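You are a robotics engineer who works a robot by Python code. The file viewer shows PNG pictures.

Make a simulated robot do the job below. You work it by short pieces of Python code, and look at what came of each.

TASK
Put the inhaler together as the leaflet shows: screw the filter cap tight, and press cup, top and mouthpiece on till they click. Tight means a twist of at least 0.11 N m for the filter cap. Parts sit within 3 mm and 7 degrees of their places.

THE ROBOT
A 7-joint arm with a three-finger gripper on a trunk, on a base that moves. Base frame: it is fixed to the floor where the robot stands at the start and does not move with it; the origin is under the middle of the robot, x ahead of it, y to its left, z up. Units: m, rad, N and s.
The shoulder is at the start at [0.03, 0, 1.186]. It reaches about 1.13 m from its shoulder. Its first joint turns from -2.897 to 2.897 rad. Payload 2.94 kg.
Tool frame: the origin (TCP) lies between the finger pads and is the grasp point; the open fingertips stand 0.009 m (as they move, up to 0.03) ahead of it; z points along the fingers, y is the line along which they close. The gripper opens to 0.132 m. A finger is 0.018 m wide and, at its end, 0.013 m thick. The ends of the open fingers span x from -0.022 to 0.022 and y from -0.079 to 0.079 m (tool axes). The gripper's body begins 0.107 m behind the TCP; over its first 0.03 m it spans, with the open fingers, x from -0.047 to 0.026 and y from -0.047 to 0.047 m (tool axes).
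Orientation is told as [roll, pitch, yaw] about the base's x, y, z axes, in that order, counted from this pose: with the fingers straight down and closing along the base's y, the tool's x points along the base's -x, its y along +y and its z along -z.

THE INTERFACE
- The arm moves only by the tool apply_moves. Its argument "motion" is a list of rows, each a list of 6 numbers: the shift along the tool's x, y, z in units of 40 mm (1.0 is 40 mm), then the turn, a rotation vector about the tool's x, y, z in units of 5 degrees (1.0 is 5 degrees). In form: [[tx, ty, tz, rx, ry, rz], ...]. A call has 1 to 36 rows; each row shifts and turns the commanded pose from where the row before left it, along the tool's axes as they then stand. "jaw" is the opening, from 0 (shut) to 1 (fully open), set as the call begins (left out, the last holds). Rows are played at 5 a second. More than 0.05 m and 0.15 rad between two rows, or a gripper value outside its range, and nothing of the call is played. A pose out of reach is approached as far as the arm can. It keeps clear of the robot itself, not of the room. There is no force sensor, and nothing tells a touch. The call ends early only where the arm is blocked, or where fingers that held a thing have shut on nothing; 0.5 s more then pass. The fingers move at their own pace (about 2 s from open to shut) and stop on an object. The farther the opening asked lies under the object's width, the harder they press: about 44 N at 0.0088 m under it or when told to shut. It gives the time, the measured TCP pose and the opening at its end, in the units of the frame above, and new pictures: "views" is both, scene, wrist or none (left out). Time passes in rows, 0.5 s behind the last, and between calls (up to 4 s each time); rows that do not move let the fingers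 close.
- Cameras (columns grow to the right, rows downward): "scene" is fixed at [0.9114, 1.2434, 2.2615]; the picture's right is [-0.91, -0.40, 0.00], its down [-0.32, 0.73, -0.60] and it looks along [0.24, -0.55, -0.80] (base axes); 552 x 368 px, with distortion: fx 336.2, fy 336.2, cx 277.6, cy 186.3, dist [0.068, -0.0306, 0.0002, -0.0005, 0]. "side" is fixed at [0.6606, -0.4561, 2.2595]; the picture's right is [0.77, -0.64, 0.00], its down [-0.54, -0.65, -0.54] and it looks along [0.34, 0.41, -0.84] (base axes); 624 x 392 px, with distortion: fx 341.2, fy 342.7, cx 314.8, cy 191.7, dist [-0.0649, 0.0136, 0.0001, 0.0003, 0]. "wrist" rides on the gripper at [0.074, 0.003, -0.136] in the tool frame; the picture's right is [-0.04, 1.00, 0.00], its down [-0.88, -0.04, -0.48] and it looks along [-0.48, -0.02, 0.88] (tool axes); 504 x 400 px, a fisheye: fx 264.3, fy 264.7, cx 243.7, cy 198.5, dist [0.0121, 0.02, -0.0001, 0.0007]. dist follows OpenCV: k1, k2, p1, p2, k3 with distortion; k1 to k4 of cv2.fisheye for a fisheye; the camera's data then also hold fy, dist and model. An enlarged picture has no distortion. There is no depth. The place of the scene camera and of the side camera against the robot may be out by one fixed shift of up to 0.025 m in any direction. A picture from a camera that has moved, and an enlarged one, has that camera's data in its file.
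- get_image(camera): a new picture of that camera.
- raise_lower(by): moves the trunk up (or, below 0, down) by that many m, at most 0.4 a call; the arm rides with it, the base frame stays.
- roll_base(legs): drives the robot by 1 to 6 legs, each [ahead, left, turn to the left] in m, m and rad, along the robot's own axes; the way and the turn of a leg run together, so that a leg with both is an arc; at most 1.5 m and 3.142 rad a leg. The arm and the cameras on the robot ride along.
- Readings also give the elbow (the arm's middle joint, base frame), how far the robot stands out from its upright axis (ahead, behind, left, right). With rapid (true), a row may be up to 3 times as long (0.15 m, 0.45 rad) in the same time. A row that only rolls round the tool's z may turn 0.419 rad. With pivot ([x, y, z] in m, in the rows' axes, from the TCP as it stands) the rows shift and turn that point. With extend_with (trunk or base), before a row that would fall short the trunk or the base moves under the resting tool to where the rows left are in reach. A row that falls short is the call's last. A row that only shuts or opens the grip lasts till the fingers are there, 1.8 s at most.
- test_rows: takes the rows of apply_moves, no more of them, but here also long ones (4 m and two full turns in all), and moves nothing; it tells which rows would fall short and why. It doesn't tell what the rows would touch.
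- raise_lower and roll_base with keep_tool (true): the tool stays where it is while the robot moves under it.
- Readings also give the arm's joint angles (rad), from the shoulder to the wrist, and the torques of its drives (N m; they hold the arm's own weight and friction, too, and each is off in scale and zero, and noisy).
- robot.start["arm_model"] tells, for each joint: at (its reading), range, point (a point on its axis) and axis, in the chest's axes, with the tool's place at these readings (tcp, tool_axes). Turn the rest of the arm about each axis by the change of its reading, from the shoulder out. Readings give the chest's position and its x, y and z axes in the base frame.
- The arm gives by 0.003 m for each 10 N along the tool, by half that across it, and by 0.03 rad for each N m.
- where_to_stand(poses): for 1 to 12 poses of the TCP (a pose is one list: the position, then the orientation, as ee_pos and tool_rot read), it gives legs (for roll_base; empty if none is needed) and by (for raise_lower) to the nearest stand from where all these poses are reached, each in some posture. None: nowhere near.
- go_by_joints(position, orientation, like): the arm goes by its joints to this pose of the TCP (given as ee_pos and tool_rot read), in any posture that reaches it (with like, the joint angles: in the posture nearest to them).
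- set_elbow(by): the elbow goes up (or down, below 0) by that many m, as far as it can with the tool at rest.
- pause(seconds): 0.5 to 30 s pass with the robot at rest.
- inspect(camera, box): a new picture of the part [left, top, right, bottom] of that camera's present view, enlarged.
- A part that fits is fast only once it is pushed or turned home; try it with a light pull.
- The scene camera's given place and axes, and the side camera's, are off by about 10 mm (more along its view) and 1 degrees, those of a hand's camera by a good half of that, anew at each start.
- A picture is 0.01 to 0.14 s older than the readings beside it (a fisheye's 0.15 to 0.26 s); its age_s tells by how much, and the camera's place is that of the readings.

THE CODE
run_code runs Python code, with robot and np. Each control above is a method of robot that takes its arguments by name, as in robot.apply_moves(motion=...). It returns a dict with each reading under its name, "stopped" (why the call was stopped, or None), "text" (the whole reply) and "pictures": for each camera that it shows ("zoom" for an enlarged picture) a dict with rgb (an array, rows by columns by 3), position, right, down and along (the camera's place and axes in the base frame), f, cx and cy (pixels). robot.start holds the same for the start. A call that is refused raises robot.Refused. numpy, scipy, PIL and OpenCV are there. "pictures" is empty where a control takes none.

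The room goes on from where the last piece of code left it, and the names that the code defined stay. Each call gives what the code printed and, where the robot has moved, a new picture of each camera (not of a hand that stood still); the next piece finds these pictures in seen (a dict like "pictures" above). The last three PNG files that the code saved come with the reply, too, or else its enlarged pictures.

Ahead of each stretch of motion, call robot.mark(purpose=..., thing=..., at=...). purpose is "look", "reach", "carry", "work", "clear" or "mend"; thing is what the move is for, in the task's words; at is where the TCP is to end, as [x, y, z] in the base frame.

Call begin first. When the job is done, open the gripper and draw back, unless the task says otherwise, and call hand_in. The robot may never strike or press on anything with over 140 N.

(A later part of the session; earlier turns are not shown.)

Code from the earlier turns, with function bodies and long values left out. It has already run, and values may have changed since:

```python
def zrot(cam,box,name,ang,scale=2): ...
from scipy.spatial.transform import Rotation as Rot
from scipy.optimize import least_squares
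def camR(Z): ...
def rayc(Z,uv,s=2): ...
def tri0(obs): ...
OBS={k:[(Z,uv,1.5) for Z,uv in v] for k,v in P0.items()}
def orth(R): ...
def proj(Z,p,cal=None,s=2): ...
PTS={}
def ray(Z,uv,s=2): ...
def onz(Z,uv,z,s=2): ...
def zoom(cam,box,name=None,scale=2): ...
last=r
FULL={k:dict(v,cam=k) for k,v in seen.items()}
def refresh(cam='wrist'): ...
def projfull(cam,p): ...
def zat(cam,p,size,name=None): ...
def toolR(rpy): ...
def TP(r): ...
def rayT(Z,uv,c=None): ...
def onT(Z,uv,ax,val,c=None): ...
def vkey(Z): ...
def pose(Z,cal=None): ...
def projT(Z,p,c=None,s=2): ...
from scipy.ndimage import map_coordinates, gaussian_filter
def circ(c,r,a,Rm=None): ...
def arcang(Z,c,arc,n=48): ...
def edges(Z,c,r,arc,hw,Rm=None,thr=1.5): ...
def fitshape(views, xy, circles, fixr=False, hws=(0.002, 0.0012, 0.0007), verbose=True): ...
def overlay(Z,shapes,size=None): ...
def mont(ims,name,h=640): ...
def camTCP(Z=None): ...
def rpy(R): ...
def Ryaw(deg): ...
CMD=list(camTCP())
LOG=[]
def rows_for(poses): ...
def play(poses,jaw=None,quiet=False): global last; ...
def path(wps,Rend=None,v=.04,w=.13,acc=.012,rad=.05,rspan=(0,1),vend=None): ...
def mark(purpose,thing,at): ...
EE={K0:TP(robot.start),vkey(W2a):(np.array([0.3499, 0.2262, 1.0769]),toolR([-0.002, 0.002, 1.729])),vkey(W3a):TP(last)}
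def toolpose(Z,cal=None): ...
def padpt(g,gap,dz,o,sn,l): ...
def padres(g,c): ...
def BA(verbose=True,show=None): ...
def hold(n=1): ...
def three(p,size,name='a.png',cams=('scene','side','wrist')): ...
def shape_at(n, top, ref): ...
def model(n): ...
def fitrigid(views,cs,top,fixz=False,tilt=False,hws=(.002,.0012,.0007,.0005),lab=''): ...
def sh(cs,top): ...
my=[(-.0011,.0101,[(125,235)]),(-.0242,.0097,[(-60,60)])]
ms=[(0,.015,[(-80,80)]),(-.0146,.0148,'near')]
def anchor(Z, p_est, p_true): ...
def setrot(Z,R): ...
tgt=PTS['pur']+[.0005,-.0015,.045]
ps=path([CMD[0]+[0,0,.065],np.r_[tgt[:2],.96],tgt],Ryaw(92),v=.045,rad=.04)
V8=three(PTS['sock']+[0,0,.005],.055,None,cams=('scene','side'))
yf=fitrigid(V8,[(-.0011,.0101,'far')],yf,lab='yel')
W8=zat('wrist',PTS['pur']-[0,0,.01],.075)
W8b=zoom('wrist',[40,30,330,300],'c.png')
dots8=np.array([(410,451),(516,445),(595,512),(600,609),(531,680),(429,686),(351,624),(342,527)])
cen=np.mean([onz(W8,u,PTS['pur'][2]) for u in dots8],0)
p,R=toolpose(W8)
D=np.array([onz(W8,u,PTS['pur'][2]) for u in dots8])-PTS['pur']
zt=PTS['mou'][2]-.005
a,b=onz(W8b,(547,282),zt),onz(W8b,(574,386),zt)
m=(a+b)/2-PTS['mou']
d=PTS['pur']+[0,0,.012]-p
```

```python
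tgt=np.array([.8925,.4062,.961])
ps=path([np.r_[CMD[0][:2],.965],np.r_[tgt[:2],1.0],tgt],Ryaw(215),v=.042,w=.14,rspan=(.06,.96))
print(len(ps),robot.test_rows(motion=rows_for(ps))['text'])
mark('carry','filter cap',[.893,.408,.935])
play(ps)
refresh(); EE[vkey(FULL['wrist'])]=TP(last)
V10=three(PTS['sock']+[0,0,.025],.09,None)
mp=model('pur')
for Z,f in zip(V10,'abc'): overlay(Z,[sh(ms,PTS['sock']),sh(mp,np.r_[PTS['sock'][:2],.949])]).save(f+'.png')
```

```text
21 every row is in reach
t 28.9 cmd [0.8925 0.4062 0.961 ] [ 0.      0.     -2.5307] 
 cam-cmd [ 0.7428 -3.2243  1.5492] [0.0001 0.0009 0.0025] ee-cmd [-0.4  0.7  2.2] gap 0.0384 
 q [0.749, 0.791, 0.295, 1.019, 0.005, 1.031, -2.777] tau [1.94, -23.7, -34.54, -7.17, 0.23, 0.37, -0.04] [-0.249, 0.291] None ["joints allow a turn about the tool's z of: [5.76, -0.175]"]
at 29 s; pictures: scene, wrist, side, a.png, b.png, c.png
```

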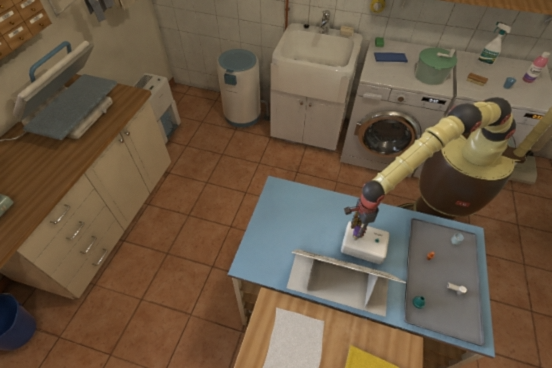

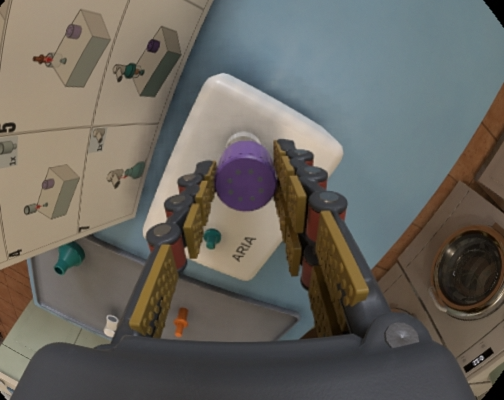

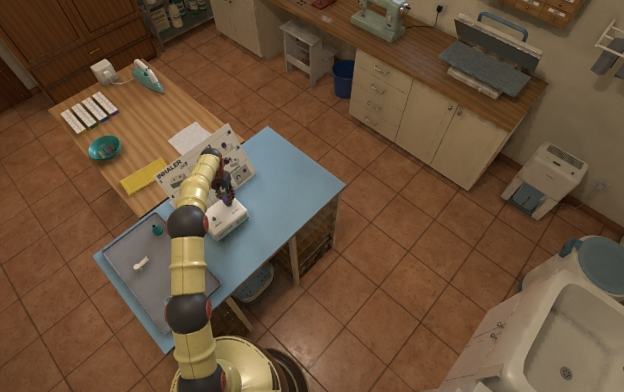

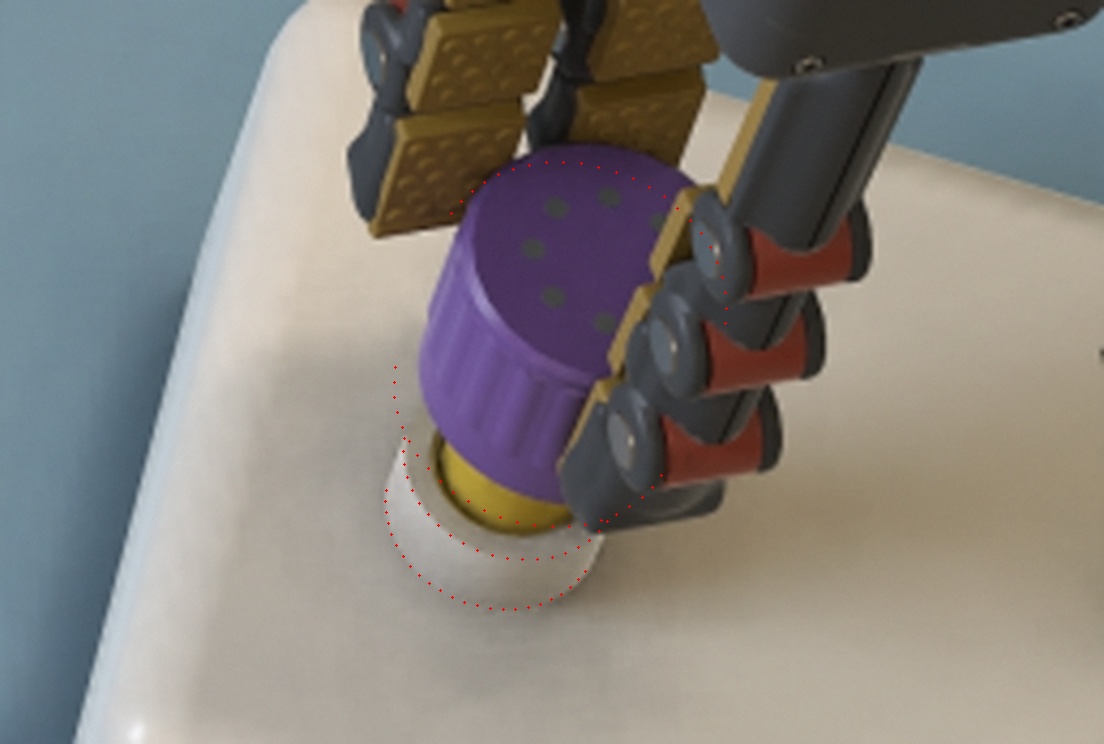

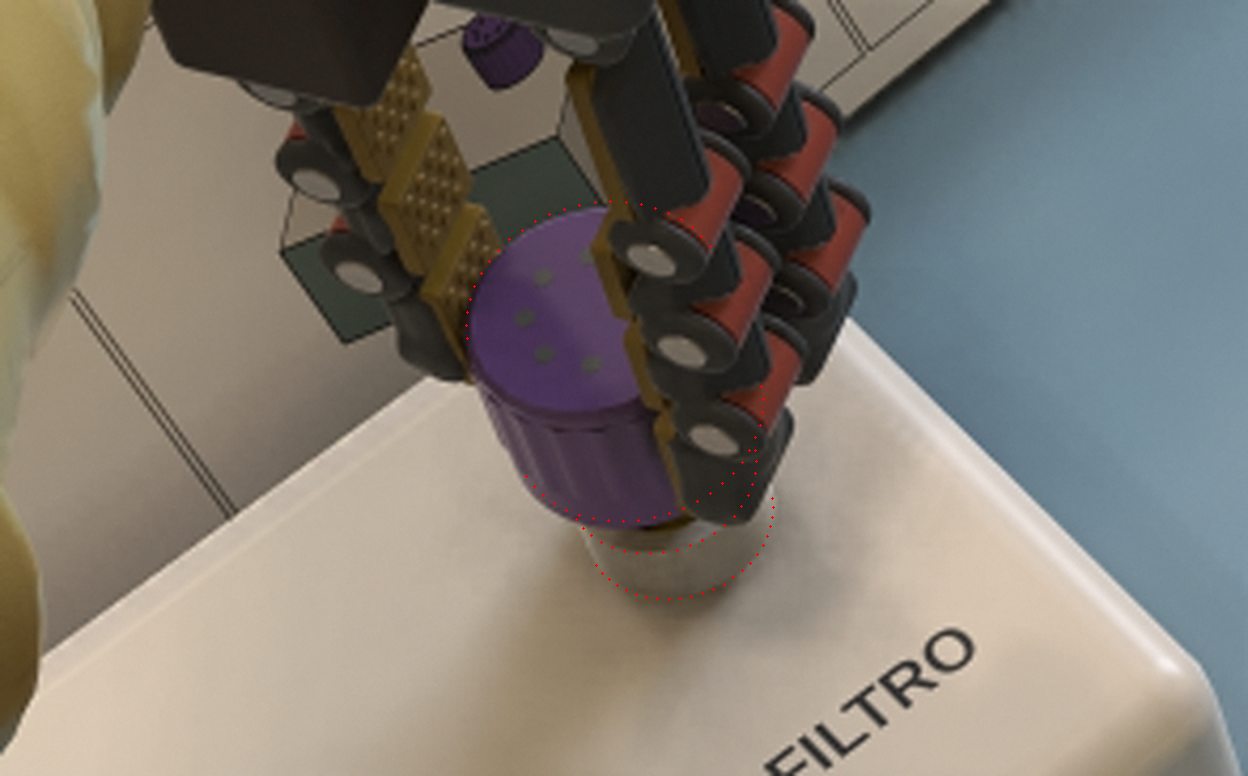

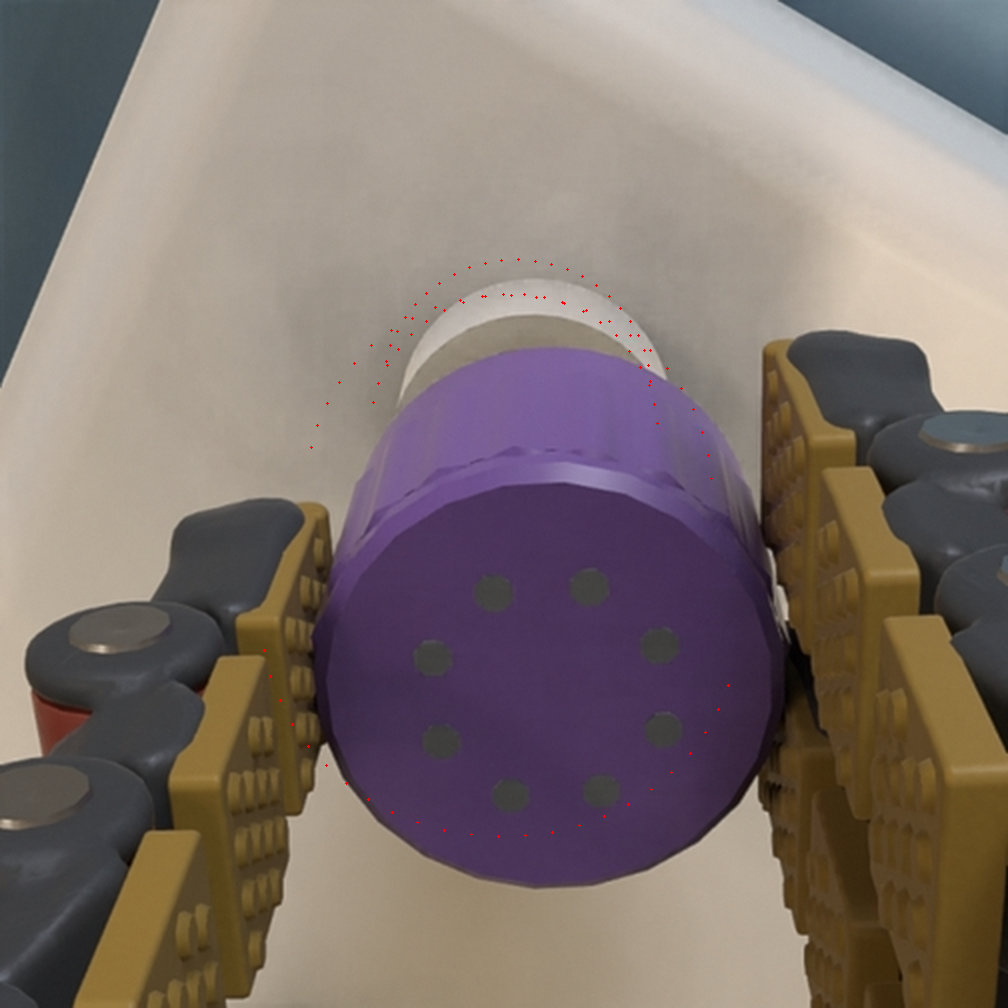

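```python
def fitdots(L,c0,ph0,tilt=True,lab=''):
    x=np.r_[c0,0,0,ph0]
    def P(x): return circ(x[:3],.00997,x[5]+np.arange(8)*np.pi/4,Rot.from_rotvec([x[3],x[4],0]).as_matrix())
    # correspondence by angle
    idx=[]
    for Z,U,cu in L:
        c=onz(Z,cu,c0[2]); D=np.array([onz(Z,u,c0[2]) for u in U])-c
        idx.append(np.round((np.arctan2(D[:,1],D[:,0])-ph0)/(np.pi/4)).astype(int)%8)
    f=lambda x: np.concatenate([(proj(Z,P(x)[i])-U).ravel() for (Z,U,cu),i in zip(L,idx)]+[x[3:5]*(10 if tilt else 1e4)])
    S=least_squares(f,x,x_scale=[.001]*3+[.05]*3); x=S.x
    print(lab,x[:3],np.degrees(x[3:]).round(2),'rms',S.fun.std().round(2)); return x
ph=np.radians(26.1+123)
LS=(V10[0],np.array([(609,197),(556,208),(533,249),(553,297),(604,323)]),(606,260))
LD=(V10[1],np.array([(542,278),(524,319),(544,354),(590,364)]),(589,310))
LW=(V10[2],np.array([(493,593),(588,587),(659,646),(663,730),(601,791),(510,796),(440,742),(433,658)]),(548,695))
xf=fitdots([LS,LD],np.r_[PTS['sock'][:2],.951],ph); print((xf[:3]-PTS['sock'])*1000)
xw=fitdots([LW],xf[:3],ph,tilt=False); p,R=toolpose(V10[2]); print('in tool',R.T@(xw[:3]-p))
W10=zoom('wrist',[45,215,235,345],'a.png')
for n in ('noz','grn','org'): print(n,proj(W10,PTS[n]))
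```

```text
[0.8914 0.4051 0.9514] [ -0.83   1.06 149.05] rms 0.63
[-1.8431 -2.6627 53.7073]
 [0.8923 0.4023 0.951 ] [ -0.     0.   149.12] rms 0.46
in tool [-0.0011 -0.      0.0116]
noz [904.3399 268.4207]
grn [174.7789 418.7034]
org [757.4266 662.813 ]
at 29 s; pictures: a.png
```

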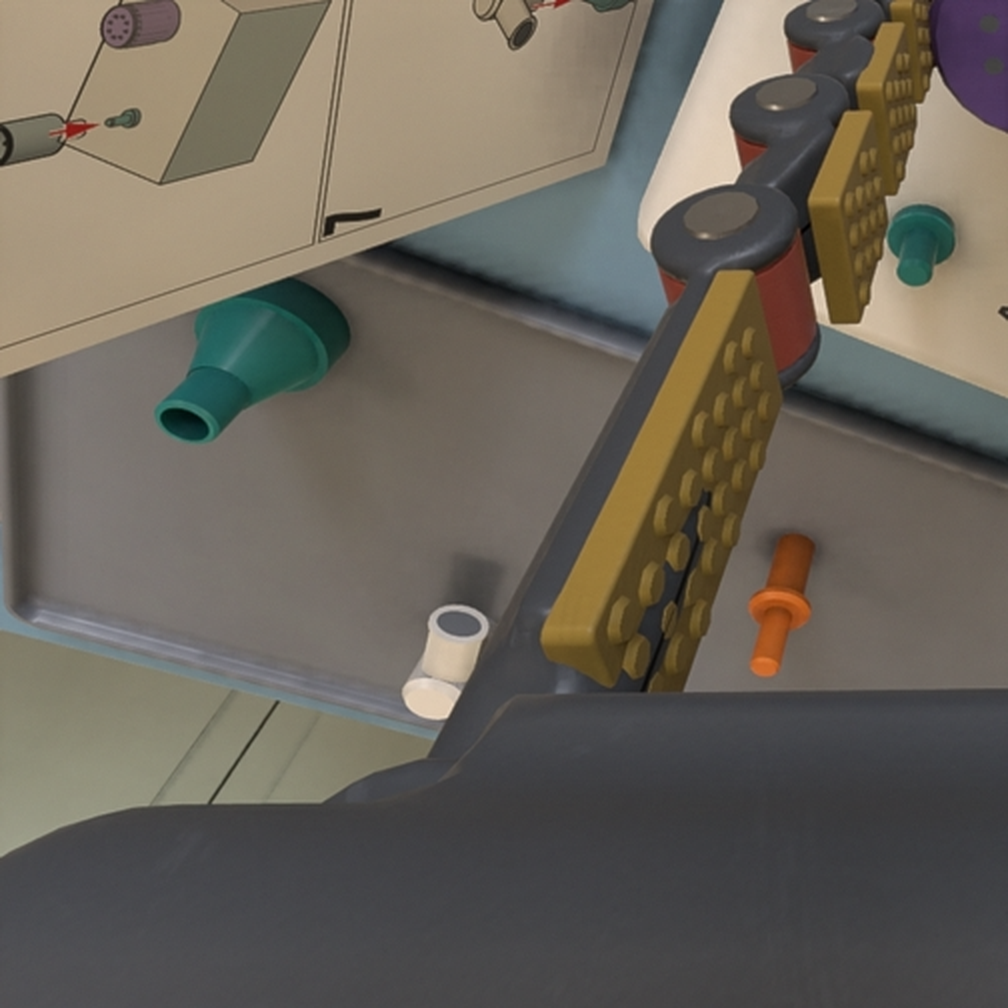

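```python
OBS['noz']+=[(W10,(914,273),1.5)]; OBS['grn']+=[(W10,(185,423),1.5)]; OBS['org']+=[(W10,(764.5,667),1.5)]; OBS['mou']+=[(W10,(431,704),1.5)]
s0=onz(V10[2],(534,315),PTS['sock'][2]); o=pose(V10[2])[0]; u=(s0-o)*[1,1,0]; s0=s0+u/np.linalg.norm(u)*.015
sw=fitrigid(V10[2:],[(0,.015,[(-60,60)]),(-.0146,.0148,[(-65,65)])],s0,True,hws=(.001,.0006,.0004))
OBS['sock']+=[(V10[2],tuple(proj(V10[2],sw)),2.5)]
OBS['h10']=[(Z,tuple(proj(Z,xf[:3])),1.5) for Z in V10[:2]]+[(V10[2],tuple(proj(V10[2],xw[:3])),2)]
BA(show=['sock','noz','org','grn','cupnoz','mou','h10'])
p,R=toolpose(V10[2]); print('tool',p,rpy(R),'cmd',CMD[0],'cap in tool',R.T@(PTS['h10']-p)); print((PTS['h10']-PTS['sock'])*1000)
xa=fitdots([LS,LD,LW],PTS['h10'],ph)
cb=fitrigid(V10,[(-.0338,.0195,[(-70,-15)],['scene']),(-.0338,.0195,[(-70,0)],['side']),(-.0338,.0195,[(-60,60)],['wrist'])],PTS['h10'],True,hws=(.001,.0006,.0004)); print('bottom',(cb-PTS['sock'])*1000)
mont([overlay(Z,[sh(mp,PTS['h10']),sh(ms,PTS['sock'])]) for Z in V10],'a.png')
```

```text
top [0.8926 0.405  0.8977] tilt deg [ 0. -0.] med 0.05 n 32
scene [-0.0123  0.0103  0.029   0.0057  0.0098 -0.006 ]
side [ 0.0115  0.0024  0.016   0.0065  0.0077 -0.0022]
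wrist [ 0.001   0.0028  0.0034 -0.0045 -0.011  -0.0067]
[0.4227 0.0511 1.2121] [ 0.      0.      0.0004 -0.0004 -0.0009  0.0007]
[0.3598 0.151  1.2114] [ 0.0003  0.0014  0.0006  0.0008 -0.0011 -0.0021]
[0.382  0.1535 1.019 ] [-0.0007  0.0001 -0.0009  0.0006 -0.0013  0.0004]
[0.8858 0.3389 1.0935] [ 0.0006  0.0003 -0.0004  0.0006  0.     -0.0002]
[0.9556 0.4431 1.0985] [-0.0003  0.0022  0.0004  0.002  -0.0003 -0.0008]
[0.4257 0.422  1.0178] [-0.0011 -0.0006  0.0007  0.0008 -0.0001  0.0008]
cost 61.55015299343245 pad [ 0.0089 -0.0147 -0.0215 -0.0408 -0.0477 -0.0669  0.0091  0.009   0.0086  0.009   0.0086  0.0087  0.0131  0.0001  0.0018  0.0016  0.0022  0.0023  0.0027] [0.0212] sd wrist [0.0002 0.0004 0.0007 0.0013 0.001  0.0007]
cupnoz [0.4635 0.1929 0.8507] [0.0004 0.0004 0.001 ] [[0.0, -1.0], [-0.9, -0.2], [0.9, -0.3], [0.2, -0.9], [0.5, 0.8]]
org [0.5584 0.3253 0.8581] [0.0004 0.0004 0.0009] [[-0.1, -0.6], [-0.7, -0.3], [1.3, 1.1], [0.5, -0.2], [0.6, -0.2], [-0.9, -1.8], [0.1, -0.3]]
mou [0.4166 0.4294 0.8392] [0.0004 0.0005 0.0009] [[0.6, 0.9], [-0.3, 1.0], [0.4, 0.4], [-3.5, -0.1], [-0.6, -1.0], [0.2, -0.3], [-0.9, 0.0]]
grn [0.5678 0.5497 0.8545] [0.0005 0.0005 0.0009] [[0.5, -0.1], [-0.4, 0.0], [-0.8, -0.2], [-0.0, -1.2], [0.1, 0.1], [-0.5, 1.6], [0.2, -0.4]]
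sock [0.8928 0.4075 0.8976] [0.0005 0.0005 0.001 ] [[1.8, 0.1], [-1.4, 0.2], [2.3, -0.2], [-2.2, 0.3], [-1.0, 0.6], [3.3, -4.0]]
noz [0.7997 0.3852 0.9012] [0.0005 0.0004 0.0009] [[1.4, -0.0], [-1.3, -0.5], [0.0, 0.3], [-2.0, -0.2], [0.7, -0.1]]
h10 [0.8915 0.4047 0.9507] [0.0005 0.0005 0.001 ] [[-1.5, 0.0], [1.7, 0.5], [-2.1, 2.1]]
tool [0.8929 0.4055 0.9628] [-0.0021  0.0008 -2.5291] cmd [0.8925 0.4062 0.961 ] cap in tool [-0.0016 -0.0002  0.0122]
[-1.3513 -2.8034 53.0804]
 [0.8916 0.4047 0.9505] [ -0.42   1.41 148.87] rms 1.5
 top [0.8915 0.4045 0.9507] tilt deg [ 0. -0.] med 0.02 n 20
bottom [-1.3034 -3.0584 53.0804]
at 29 s; pictures: a.png
```

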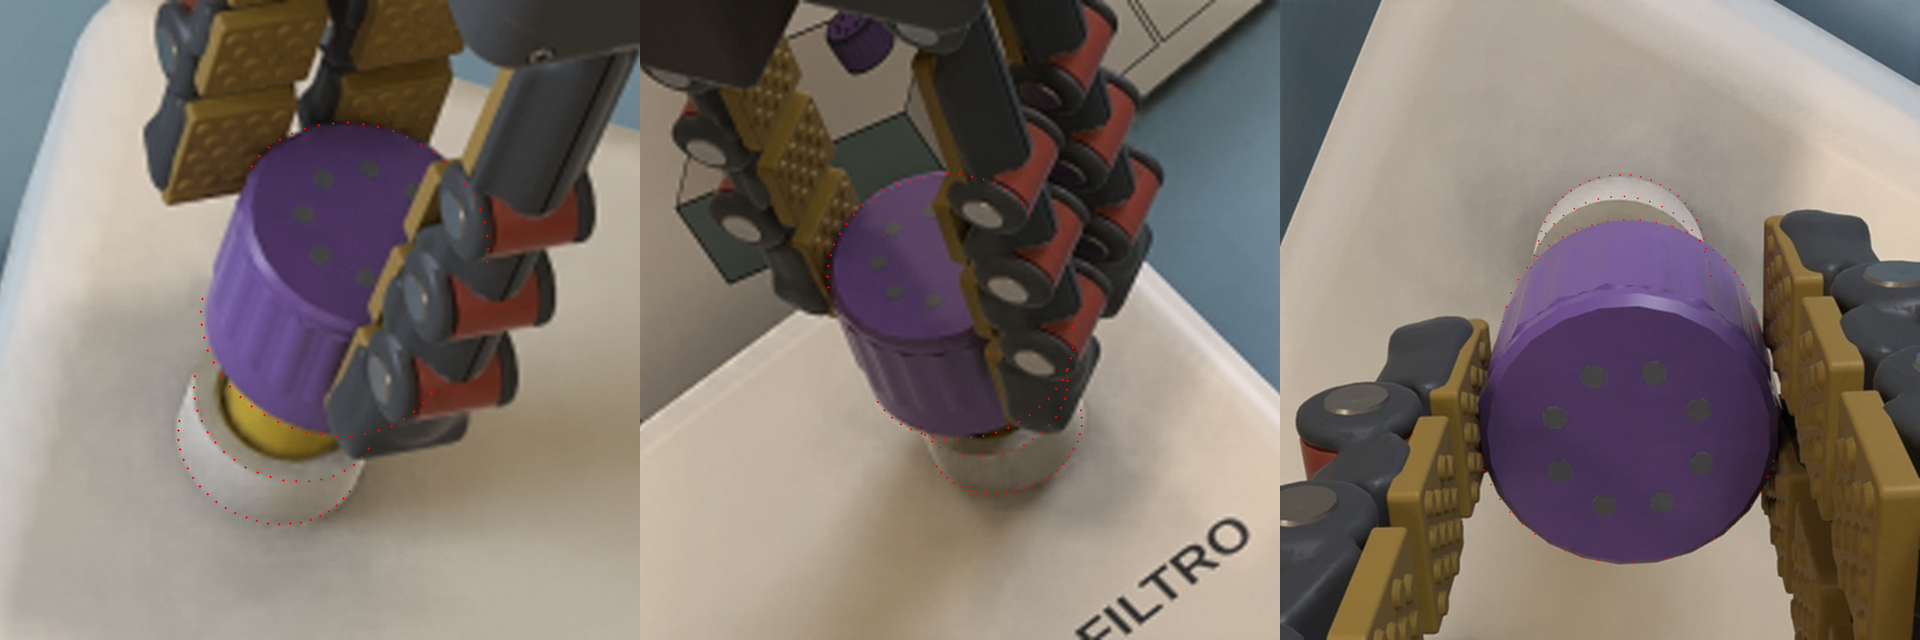

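```python
d=np.array([.0016,.0031,-.027])
play(path([CMD[0]+[d[0],d[1],-.010],CMD[0]+d],v=.006,acc=.004,rad=.003))
def finddots(Z,x,lab=''):
    P=circ(x[:3],.00997,x[5]+np.arange(8)*np.pi/4); U=proj(Z,P,s=1); im=Z['rgb'].astype(float)
    g=gaussian_filter(im[...,1]/(im[...,0]+im[...,2]+1)*2,1.0)
    from scipy.ndimage import label,center_of_mass
    rad=np.linalg.norm(U-U.mean(0),axis=1).max(); yy,xx=np.mgrid[:g.shape[0],:g.shape[1]]
    lb,n=label(g>.86); out=[]
    for i in range(1,n+1):
        m=lb==i; A=m.sum()
        if .25*np.pi*(rad*.165)**2<A<1.5*np.pi*(rad*.165)**2:
            c=np.array(center_of_mass(m))[::-1]
            if np.linalg.norm(c-U.mean(0))<rad*1.7: out.append(c*2+.5)
    return np.array(out)
refresh()
V11=three(PTS['sock']+[0,0,.015],.075)
xg=np.r_[PTS['h10']+d,0,0,ph]
for Z in V11: print(finddots(Z,xg).round(0).tolist(),proj(Z,xg[:3]))
```

```text
t 30.5 cmd [0.8941 0.4093 0.934 ] [ 0.      0.     -2.5307] 
 cam-cmd [ 0.9032 -0.1713 -0.3616] [-0.0044  0.0026 -0.0002] ee-cmd [-0.5  1.3  1.3] gap 0.038 
 q [0.747, 0.84, 0.298, 0.991, 0.002, 1.014, -2.772] tau [1.08, -25.83, -35.31, -8.32, 0.93, -0.41, -0.25] [-0.249, 0.291] None ["joints allow a turn about the tool's z of: [5.76, -0.175]"]
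[[576.0, 283.0], [525.0, 295.0], [502.0, 339.0], [523.0, 387.0], [575.0, 412.0]] [579.9522 340.4598]
[[577.0, 312.0], [560.0, 350.0], [580.0, 384.0], [627.0, 392.0]] [624.9832 355.9582]
[[542.0, 419.0], [433.0, 427.0], [625.0, 487.0], [365.0, 503.0], [632.0, 585.0], [377.0, 601.0], [562.0, 657.0], [458.0, 663.0]] [502.6212 574.6272]
at 30 s; pictures: scene, wrist, side, a.png
```

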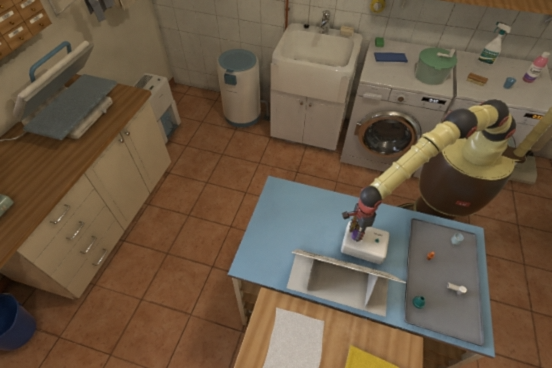

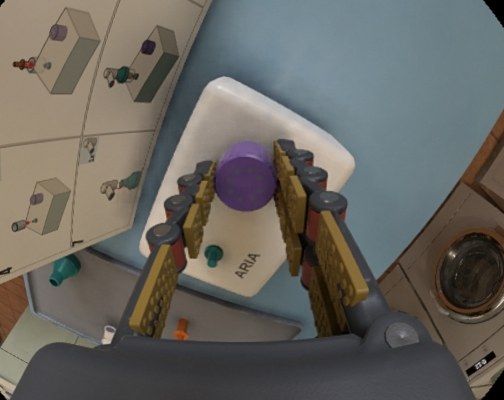

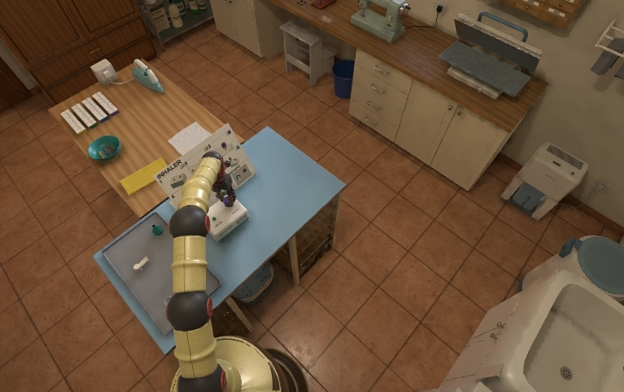

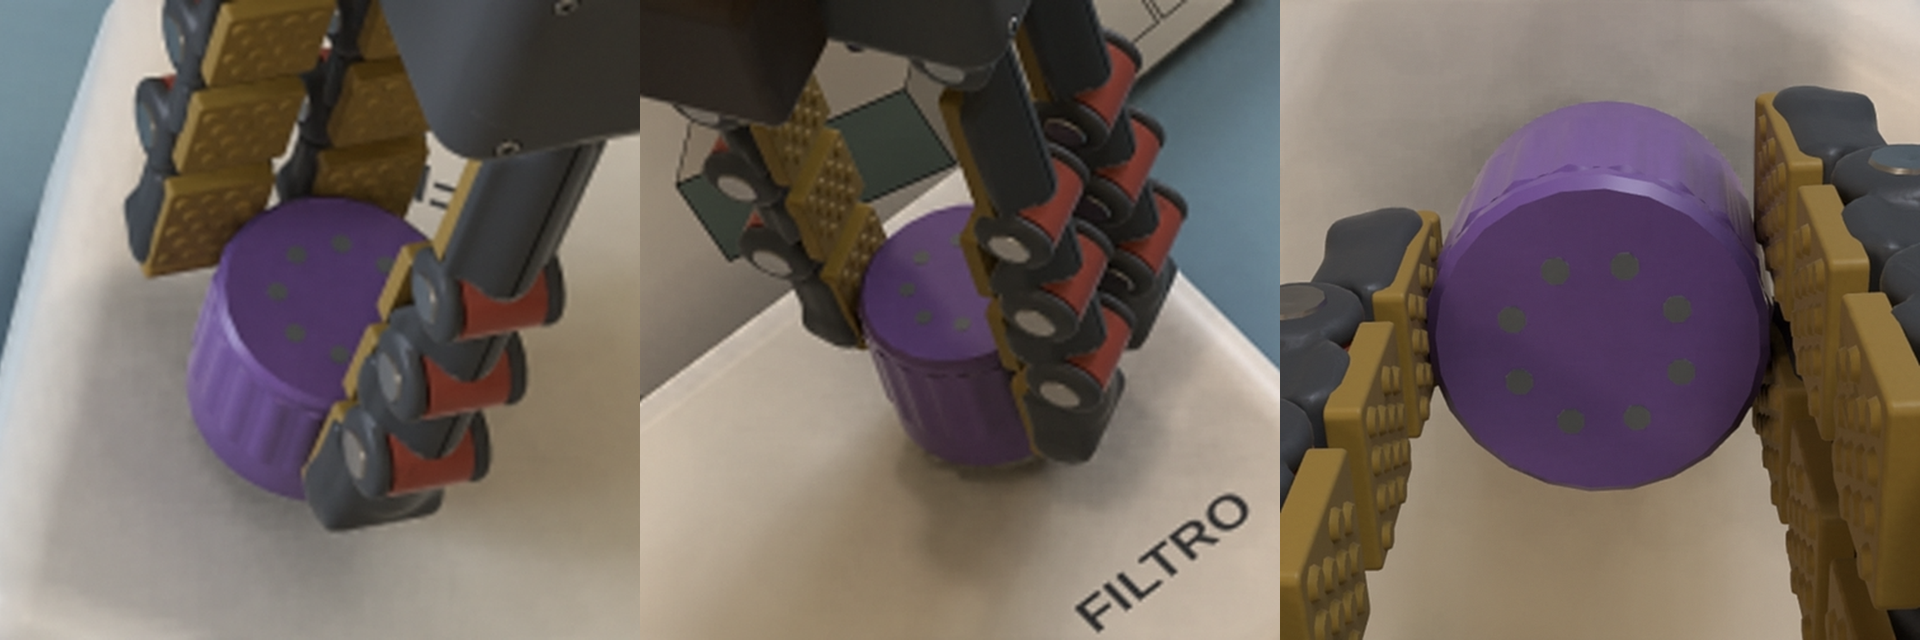

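```python
def capmeas(V,xg):
    L=[(Z,finddots(Z,xg),proj(Z,xg[:3])) for Z in V[:2]]; L=[l for l in L if len(l[1])]
    print([len(l[1]) for l in L])
    xf=fitdots(L,xg[:3],xg[5],tilt=False,lab='fixed'); print(' rel sock',(xf[:3]-PTS['sock'])*1000)
    if len(V)>2:
        U=finddots(V[2],xg); xw=fitdots([(V[2],U,U.mean(0))],xg[:3],xg[5],tilt=True,lab='wrist'); p,R=toolpose(V[2]); print(' in tool',R.T@(xw[:3]-p)*1000,'phase in tool',(np.degrees(xw[5]-rpy(R)[2]))%45)
    return xf
x10=capmeas(V10,np.r_[PTS['h10'],0,0,ph]); x11=capmeas(V11,xg)
AM=robot.start['arm_model']
def jac(r):
    q=np.array(r['joint angles'])-AM['at']; P=np.array(AM['point']+[AM['tcp']]); A=np.array(AM['axis'])
    for i in range(7):
        Q=Rot.from_rotvec(A[i]/np.linalg.norm(A[i])*q[i]).as_matrix(); P[i+1:]=(P[i+1:]-P[i])@Q.T+P[i]; A[i+1:]=A[i+1:]@Q.T
    C=np.array(r['chest axes']); P=P@C; A=A@C
    return np.c_[np.cross(A,P[7]-P[:7]),A]
print(jac(last))
for l in LOG: print(l[0],l[4]['joint torques'])
```

```text
[4, 4]
fixed [0.8914 0.4049 0.951 ] [  0.     0.   149.15] rms 0.88
 rel sock [-1.4863 -2.6829 53.4624]
wrist [0.892  0.4048 0.9511] [ -0.07   0.09 148.97] rms 0.11
 in tool [-1.1838  0.0215 11.7532] phase in tool 23.878041360851057
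[5, 4]
fixed [0.8937 0.4098 0.9247] [ -0.     0.   150.95] rms 2.11
 rel sock [ 0.9035  2.2366 27.1551]
wrist [0.8945 0.4091 0.9226] [ -3.1    1.11 150.19] rms 0.16
 in tool [-0.3969 -0.2494 11.0527] phase in tool 25.20273468729431
[[ 0.6308 -0.4216 -0.002  -0.0044 -0.0018 -1.    ]
 [-0.1403 -0.206  -0.7577 -0.831   0.5562  0.0027]
 [-0.2226 -0.3297 -0.5906 -0.831   0.5562  0.0027]
 [-0.2527 -0.3759 -0.37   -0.831   0.5562  0.0027]
 [-0.189   0.1267  0.001   0.4693  0.704  -0.5331]
 [-0.1493 -0.2226  0.0014 -0.8305  0.557   0.0043]
 [ 0.     -0.      0.     -0.0065 -0.0021 -1.    ]]
[0.3848 0.2269 0.88  ] [2.01, -13.17, -25.83, -3.3, 0.38, 0.35, -0.2]
[0.3849 0.2293 0.8476] [1.74, -15.03, -24.37, -3.49, 0.52, 0.21, -0.15]
[0.3849 0.2293 0.8476] [1.61, -13.93, -24.45, -2.74, 0.37, 0.36, -0.1]
[0.8955 0.41   0.9574] [1.85, -23.98, -35.02, -7.61, 0.39, 0.42, -0.09]
[0.8925 0.4052 0.9459] [2.17, -24.29, -34.81, -7.83, 0.38, 0.3, -0.03]
[0.8925 0.4056 0.9291] [1.3, -25.29, -34.72, -7.86, 0.41, 0.37, -0.13]
[0.8925 0.4056 0.9291] [2.11, -24.71, -34.38, -7.85, 0.45, 0.44, -0.06]
[0.4253 0.4948 0.8811] [1.25, -23.07, -33.1, -5.86, 0.46, 0.25, -0.06]
[0.4261 0.4956 0.8465] [1.93, -23.97, -33.35, -6.42, 0.43, 0.32, -0.05]
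[0.4261 0.4956 0.8465] [1.97, -23.75, -32.54, -6.47, 0.23, 0.42, -0.11]
[0.8925 0.4062 0.961 ] [1.94, -23.7, -34.54, -7.17, 0.23, 0.37, -0.04]
[0.8941 0.4093 0.934 ] [1.08, -25.83, -35.31, -8.32, 0.93, -0.41, -0.25]
at 30 s; pictures: none, as the robot has not moved
```

```python
d=np.array([-.0006,-.0026,-.001])
play(path([CMD[0]+d],v=.002,acc=.002))
refresh()
V12=three(PTS['sock']+[0,0,.015],.075)
x12=capmeas(V12,np.r_[PTS['sock']+[0,0,.026],0,0,ph])
```

```text
t 31.0 cmd [0.8935 0.4067 0.933 ] [ 0.      0.     -2.5307] 
 cam-cmd [1.7098 1.2837 1.3782] [ 0.003   0.0016 -0.0009] ee-cmd [1.5 2.3 1.3] gap 0.0385 
 q [0.749, 0.827, 0.305, 1.004, 0.003, 0.998, -2.775] tau [2.66, -23.98, -33.2, -7.27, 0.47, 0.41, -0.08] [-0.249, 0.291] None ["joints allow a turn about the tool's z of: [5.76, -0.175]"]
[5, 4]
fixed [0.8941 0.4092 0.9238] [ -0.    0.  151.3] rms 1.22
 rel sock [ 1.2874  1.6785 26.2625]
wrist [0.8951 0.4081 0.9233] [ -2.83   2.15 150.56] rms 0.17
 in tool [ 0.0185 -0.1264 11.0678] phase in tool 25.613617579416427
at 31 s; pictures: scene, wrist, side, a.png
```

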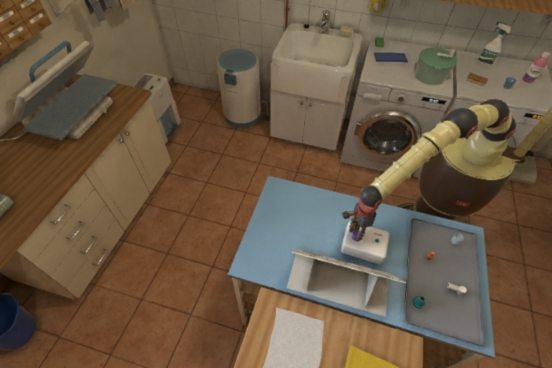

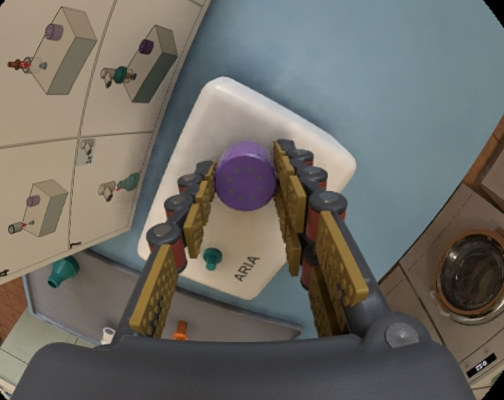

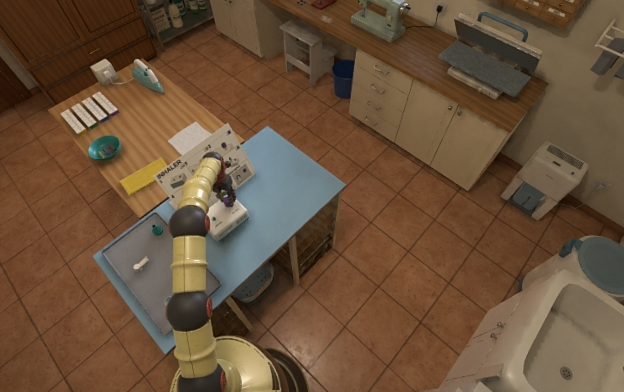

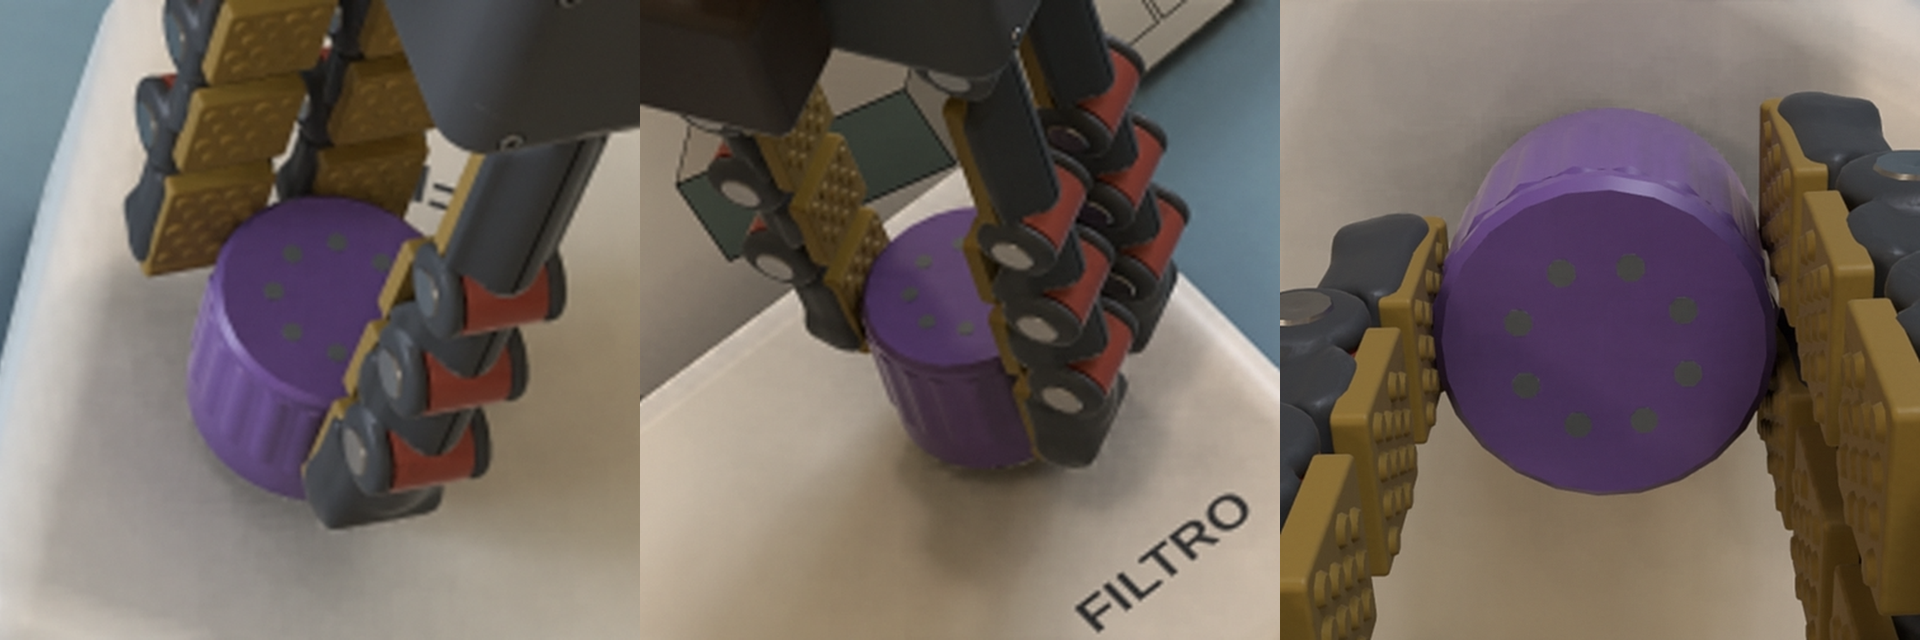

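```python
d=np.array([-.0012,-.0016,-.003])
play(path([CMD[0]+d],v=.002,acc=.002))
refresh()
V13=three(PTS['sock']+[0,0,.015],.075)
x13=capmeas(V13,np.r_[PTS['sock']+[0,0,.024],0,0,ph])
```

```text
t 31.9 cmd [0.8923 0.4051 0.93  ] [ 0.      0.     -2.5307] 
 cam-cmd [1.1306 1.8037 3.5446] [ 0.0078 -0.0024  0.0012] ee-cmd [0.8 3.3 2.8] gap 0.0382 
 q [0.749, 0.817, 0.312, 1.016, 0.007, 0.984, -2.777] tau [1.64, -20.83, -29.8, -6.11, 0.17, 1.25, -0.07] [-0.249, 0.291] None ["joints allow a turn about the tool's z of: [5.76, -0.175]"]
[6, 4]
fixed [0.893  0.4078 0.9229] [  0.     0.   151.97] rms 0.76
 rel sock [ 0.2073  0.2442 25.2948]
wrist [0.8934 0.4068 0.9221] [  0.01  -0.25 151.85] rms 0.08
 in tool [-0.1514  0.1886 11.4522] phase in tool 26.780103485097868
at 32 s; pictures: scene, wrist, side, a.png
```

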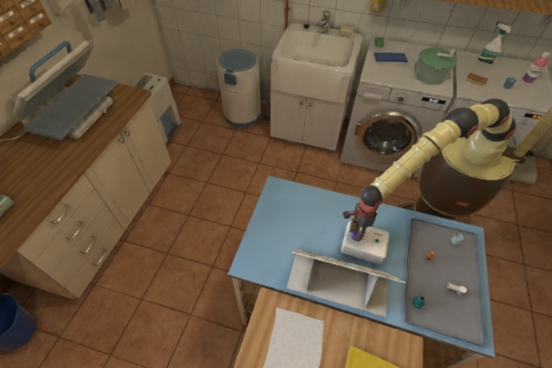

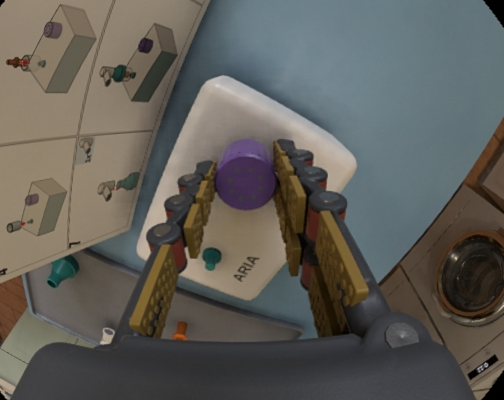

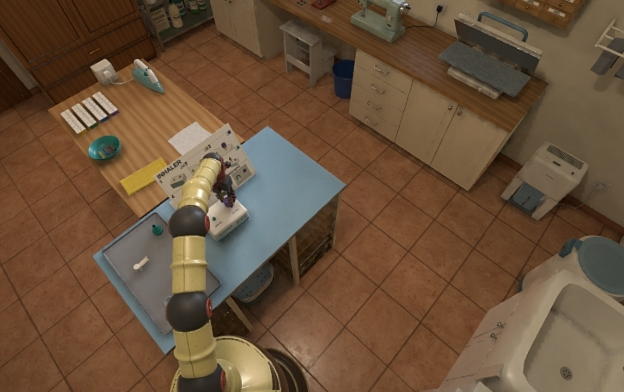

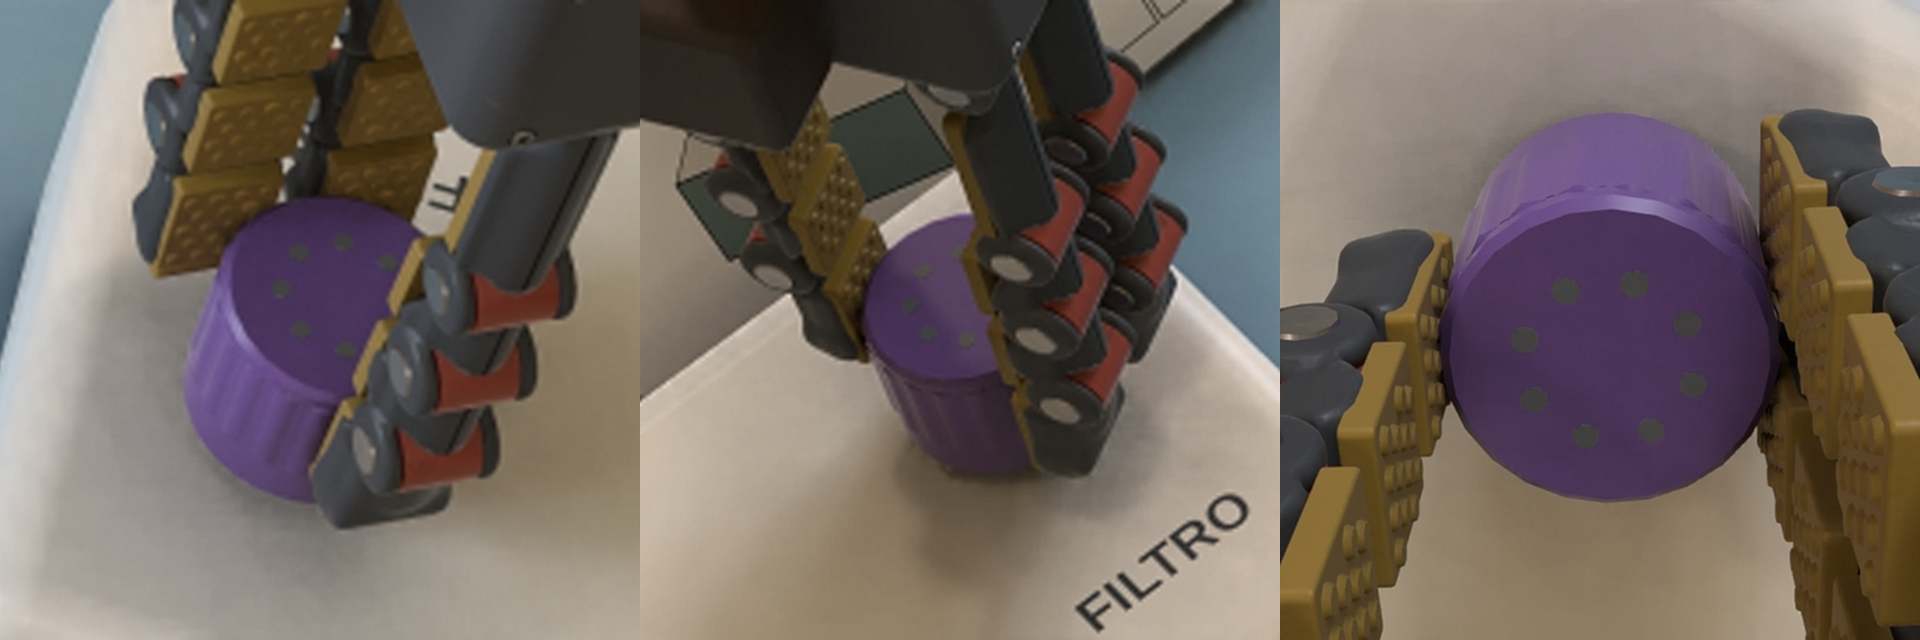

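```python
def turn(deg,dz,dxy=(0,0),step=17):
    n=max(1,int(np.ceil(abs(deg)/step))); p0,R0_=CMD[0].copy(),CMD[1].copy()
    if n>3: w=np.r_[.5,np.ones(n-1),.5]
    else: w=np.ones(n)
    u=np.cumsum(w)/w.sum()
    return [(p0+np.r_[np.array(dxy)*min(1,(i+1)/min(2,len(u))),dz*t],Rot.from_rotvec([0,0,-np.radians(deg)*t]).as_matrix()@R0_) for i,t in enumerate(u)]
TAU0=np.array([1.9,-24.6,-34.5,-7.75,.41,.38,-.08])
def force(r,t0=None):
    J=jac(r); dt=np.array(r['joint torques'])-(TAU0 if t0 is None else t0); sg=np.array([.4,.5,.5,.3,.08,.08])
    return np.linalg.lstsq(J[:6,:3]/sg[:,None],dt[:6]/sg,rcond=None)[0].round(1),round(dt[6],2)
mark('work','filter cap',[.893,.408,.93])
play(turn(135,-.0012,(.0003,.0012))); print(force(last))
refresh()
V14=three(PTS['sock']+[0,0,.015],.075)
x14=capmeas(V14,np.r_[PTS['sock']+[0,0,.024],0,0,x13[5]-np.radians(135)])
```

```text
t 34.3 cmd [0.8926 0.4063 0.9288] [0.     0.     1.3963] 
 cam-cmd [2.1342 1.272  2.8837] [-0.0027 -0.0049 -0.0008] ee-cmd [0.7 0.7 2.6] gap 0.0382 
 q [0.745, 0.829, 0.311, 1.0, -0.005, 0.997, -0.41] tau [0.02, -22.0, -31.39, -6.71, 1.54, 0.32, -0.09] [-0.249, 0.291] None ["joints allow a turn about the tool's z of: [3.316, -2.443]"]
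(array([-3.4,  2.6, -3.9]), np.float64(-0.01))
[8, 8]
fixed [0.8931 0.4078 0.9217] [-0.    0.   17.19] rms 0.81
 rel sock [ 0.2273  0.2697 24.1655]
wrist [0.8944 0.4072 0.9213] [-0.23 -0.06 16.97] rms 0.12
 in tool [ 0.4047  0.3408 10.3906] phase in tool 27.017470723839104
at 34 s; pictures: scene, wrist, side, a.png
```

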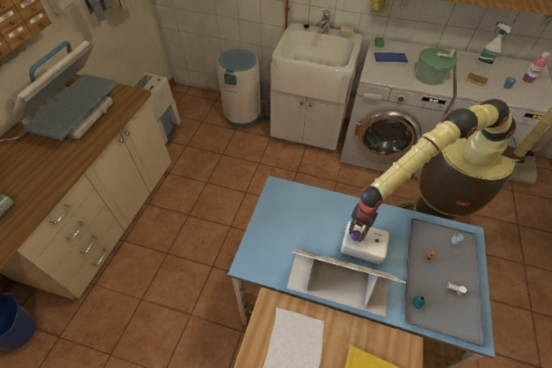

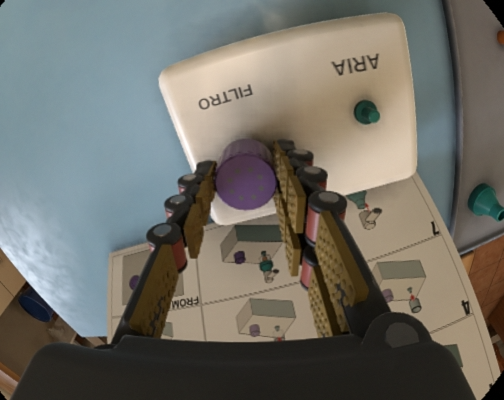

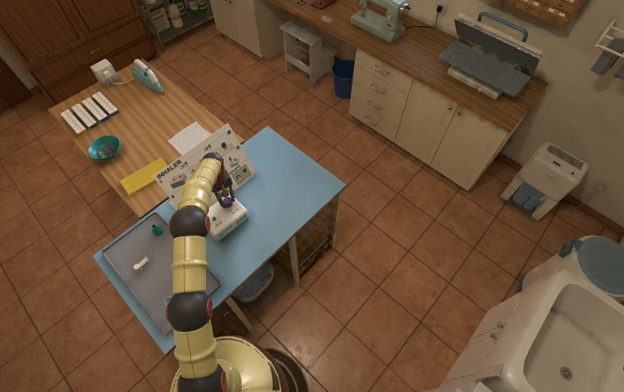

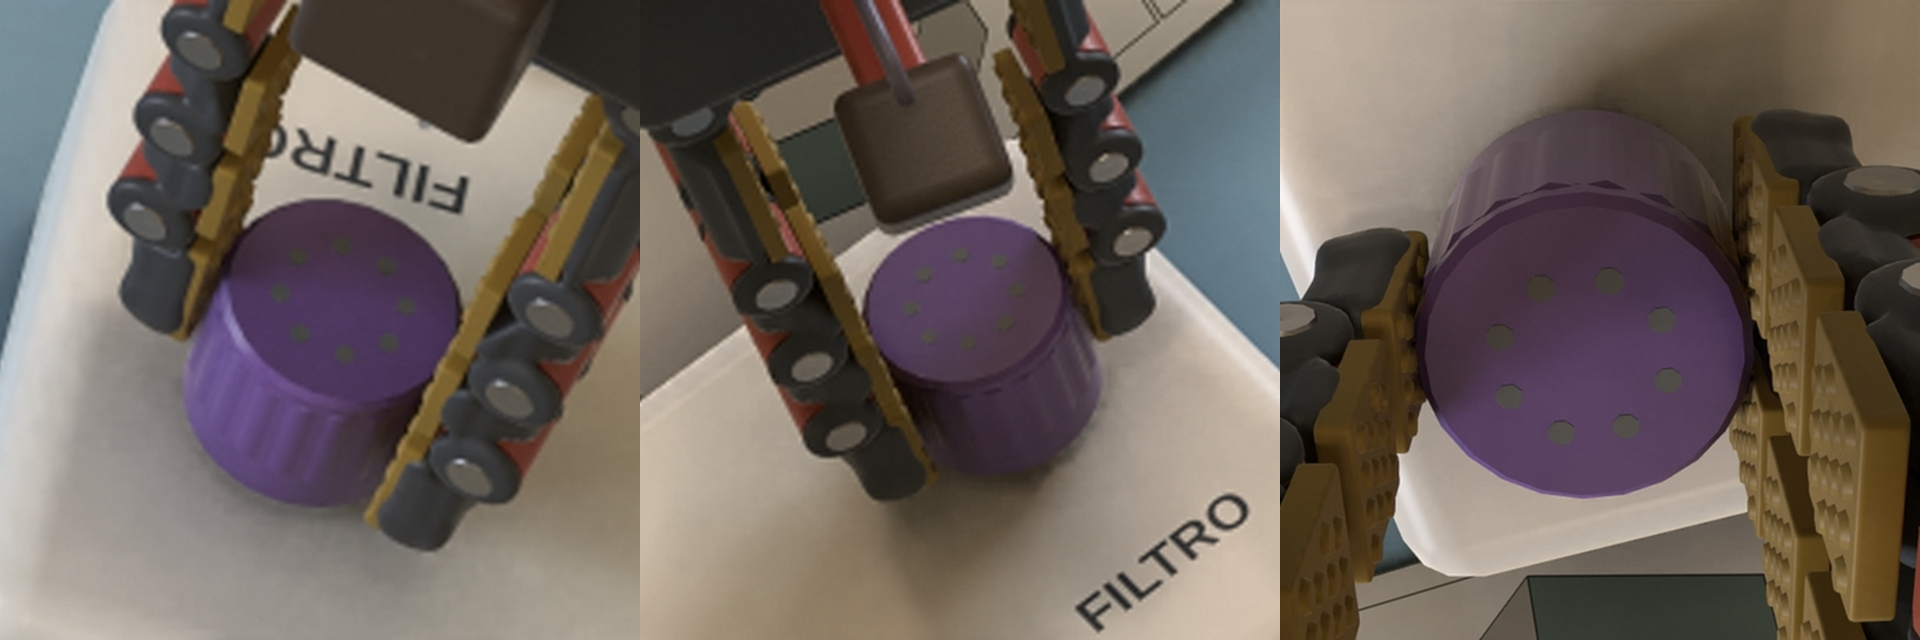

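```python
def nozcheck():
    Vn=three(PTS['noz']-[0,0,.008],.04,None,cams=('scene','side'))
    return fitrigid(Vn,model('noz'),PTS['noz'],lab='noz',fixz=True)-PTS['noz']
tot=135
play(turn(100,-.00083,(.001,-.0007))); tot+=100; print(force(last))
refresh()
V15=three(PTS['sock']+[0,0,.015],.075)
x15=capmeas(V15,np.r_[PTS['sock']+[0,0,.0233],0,0,x13[5]-np.radians(tot)]); print(nozcheck()*1000)
```

```text
t 36.1 cmd [0.8936 0.4056 0.928 ] [ 0.      0.     -0.3491] 
 cam-cmd [0.8261 1.2196 2.8186] [-0.0008  0.0005 -0.0006] ee-cmd [0.3  1.6  4.13] gap 0.0382 
 q [0.747, 0.826, 0.316, 1.0, 0.0, 0.995, 1.332] tau [2.55, -22.61, -32.45, -6.77, 0.32, 0.25, -0.09] [-0.249, 0.291] None ["joints allow a turn about the tool's z of: [1.571, -4.189]"]
(array([ 0.7,  0.1, -3.2]), np.float64(-0.01))
[]
fixed [0.8928 0.4075 0.9209] [  0.     0.   -83.03] rms 0.0
 rel sock [ 0.   0.  23.3]
wrist [0.8943 0.4072 0.9205] [ -0.18  -0.02 -82.77] rms 0.2
 in tool [ 0.2729  0.3644 10.2583] phase in tool 27.267833547576558
noz top [0.7998 0.3851 0.9012] tilt deg [-0.  0.] med 0.11 n 119
[ 0.1089 -0.102  -0.0001]
at 36 s; pictures: scene, wrist, side, a.png
```

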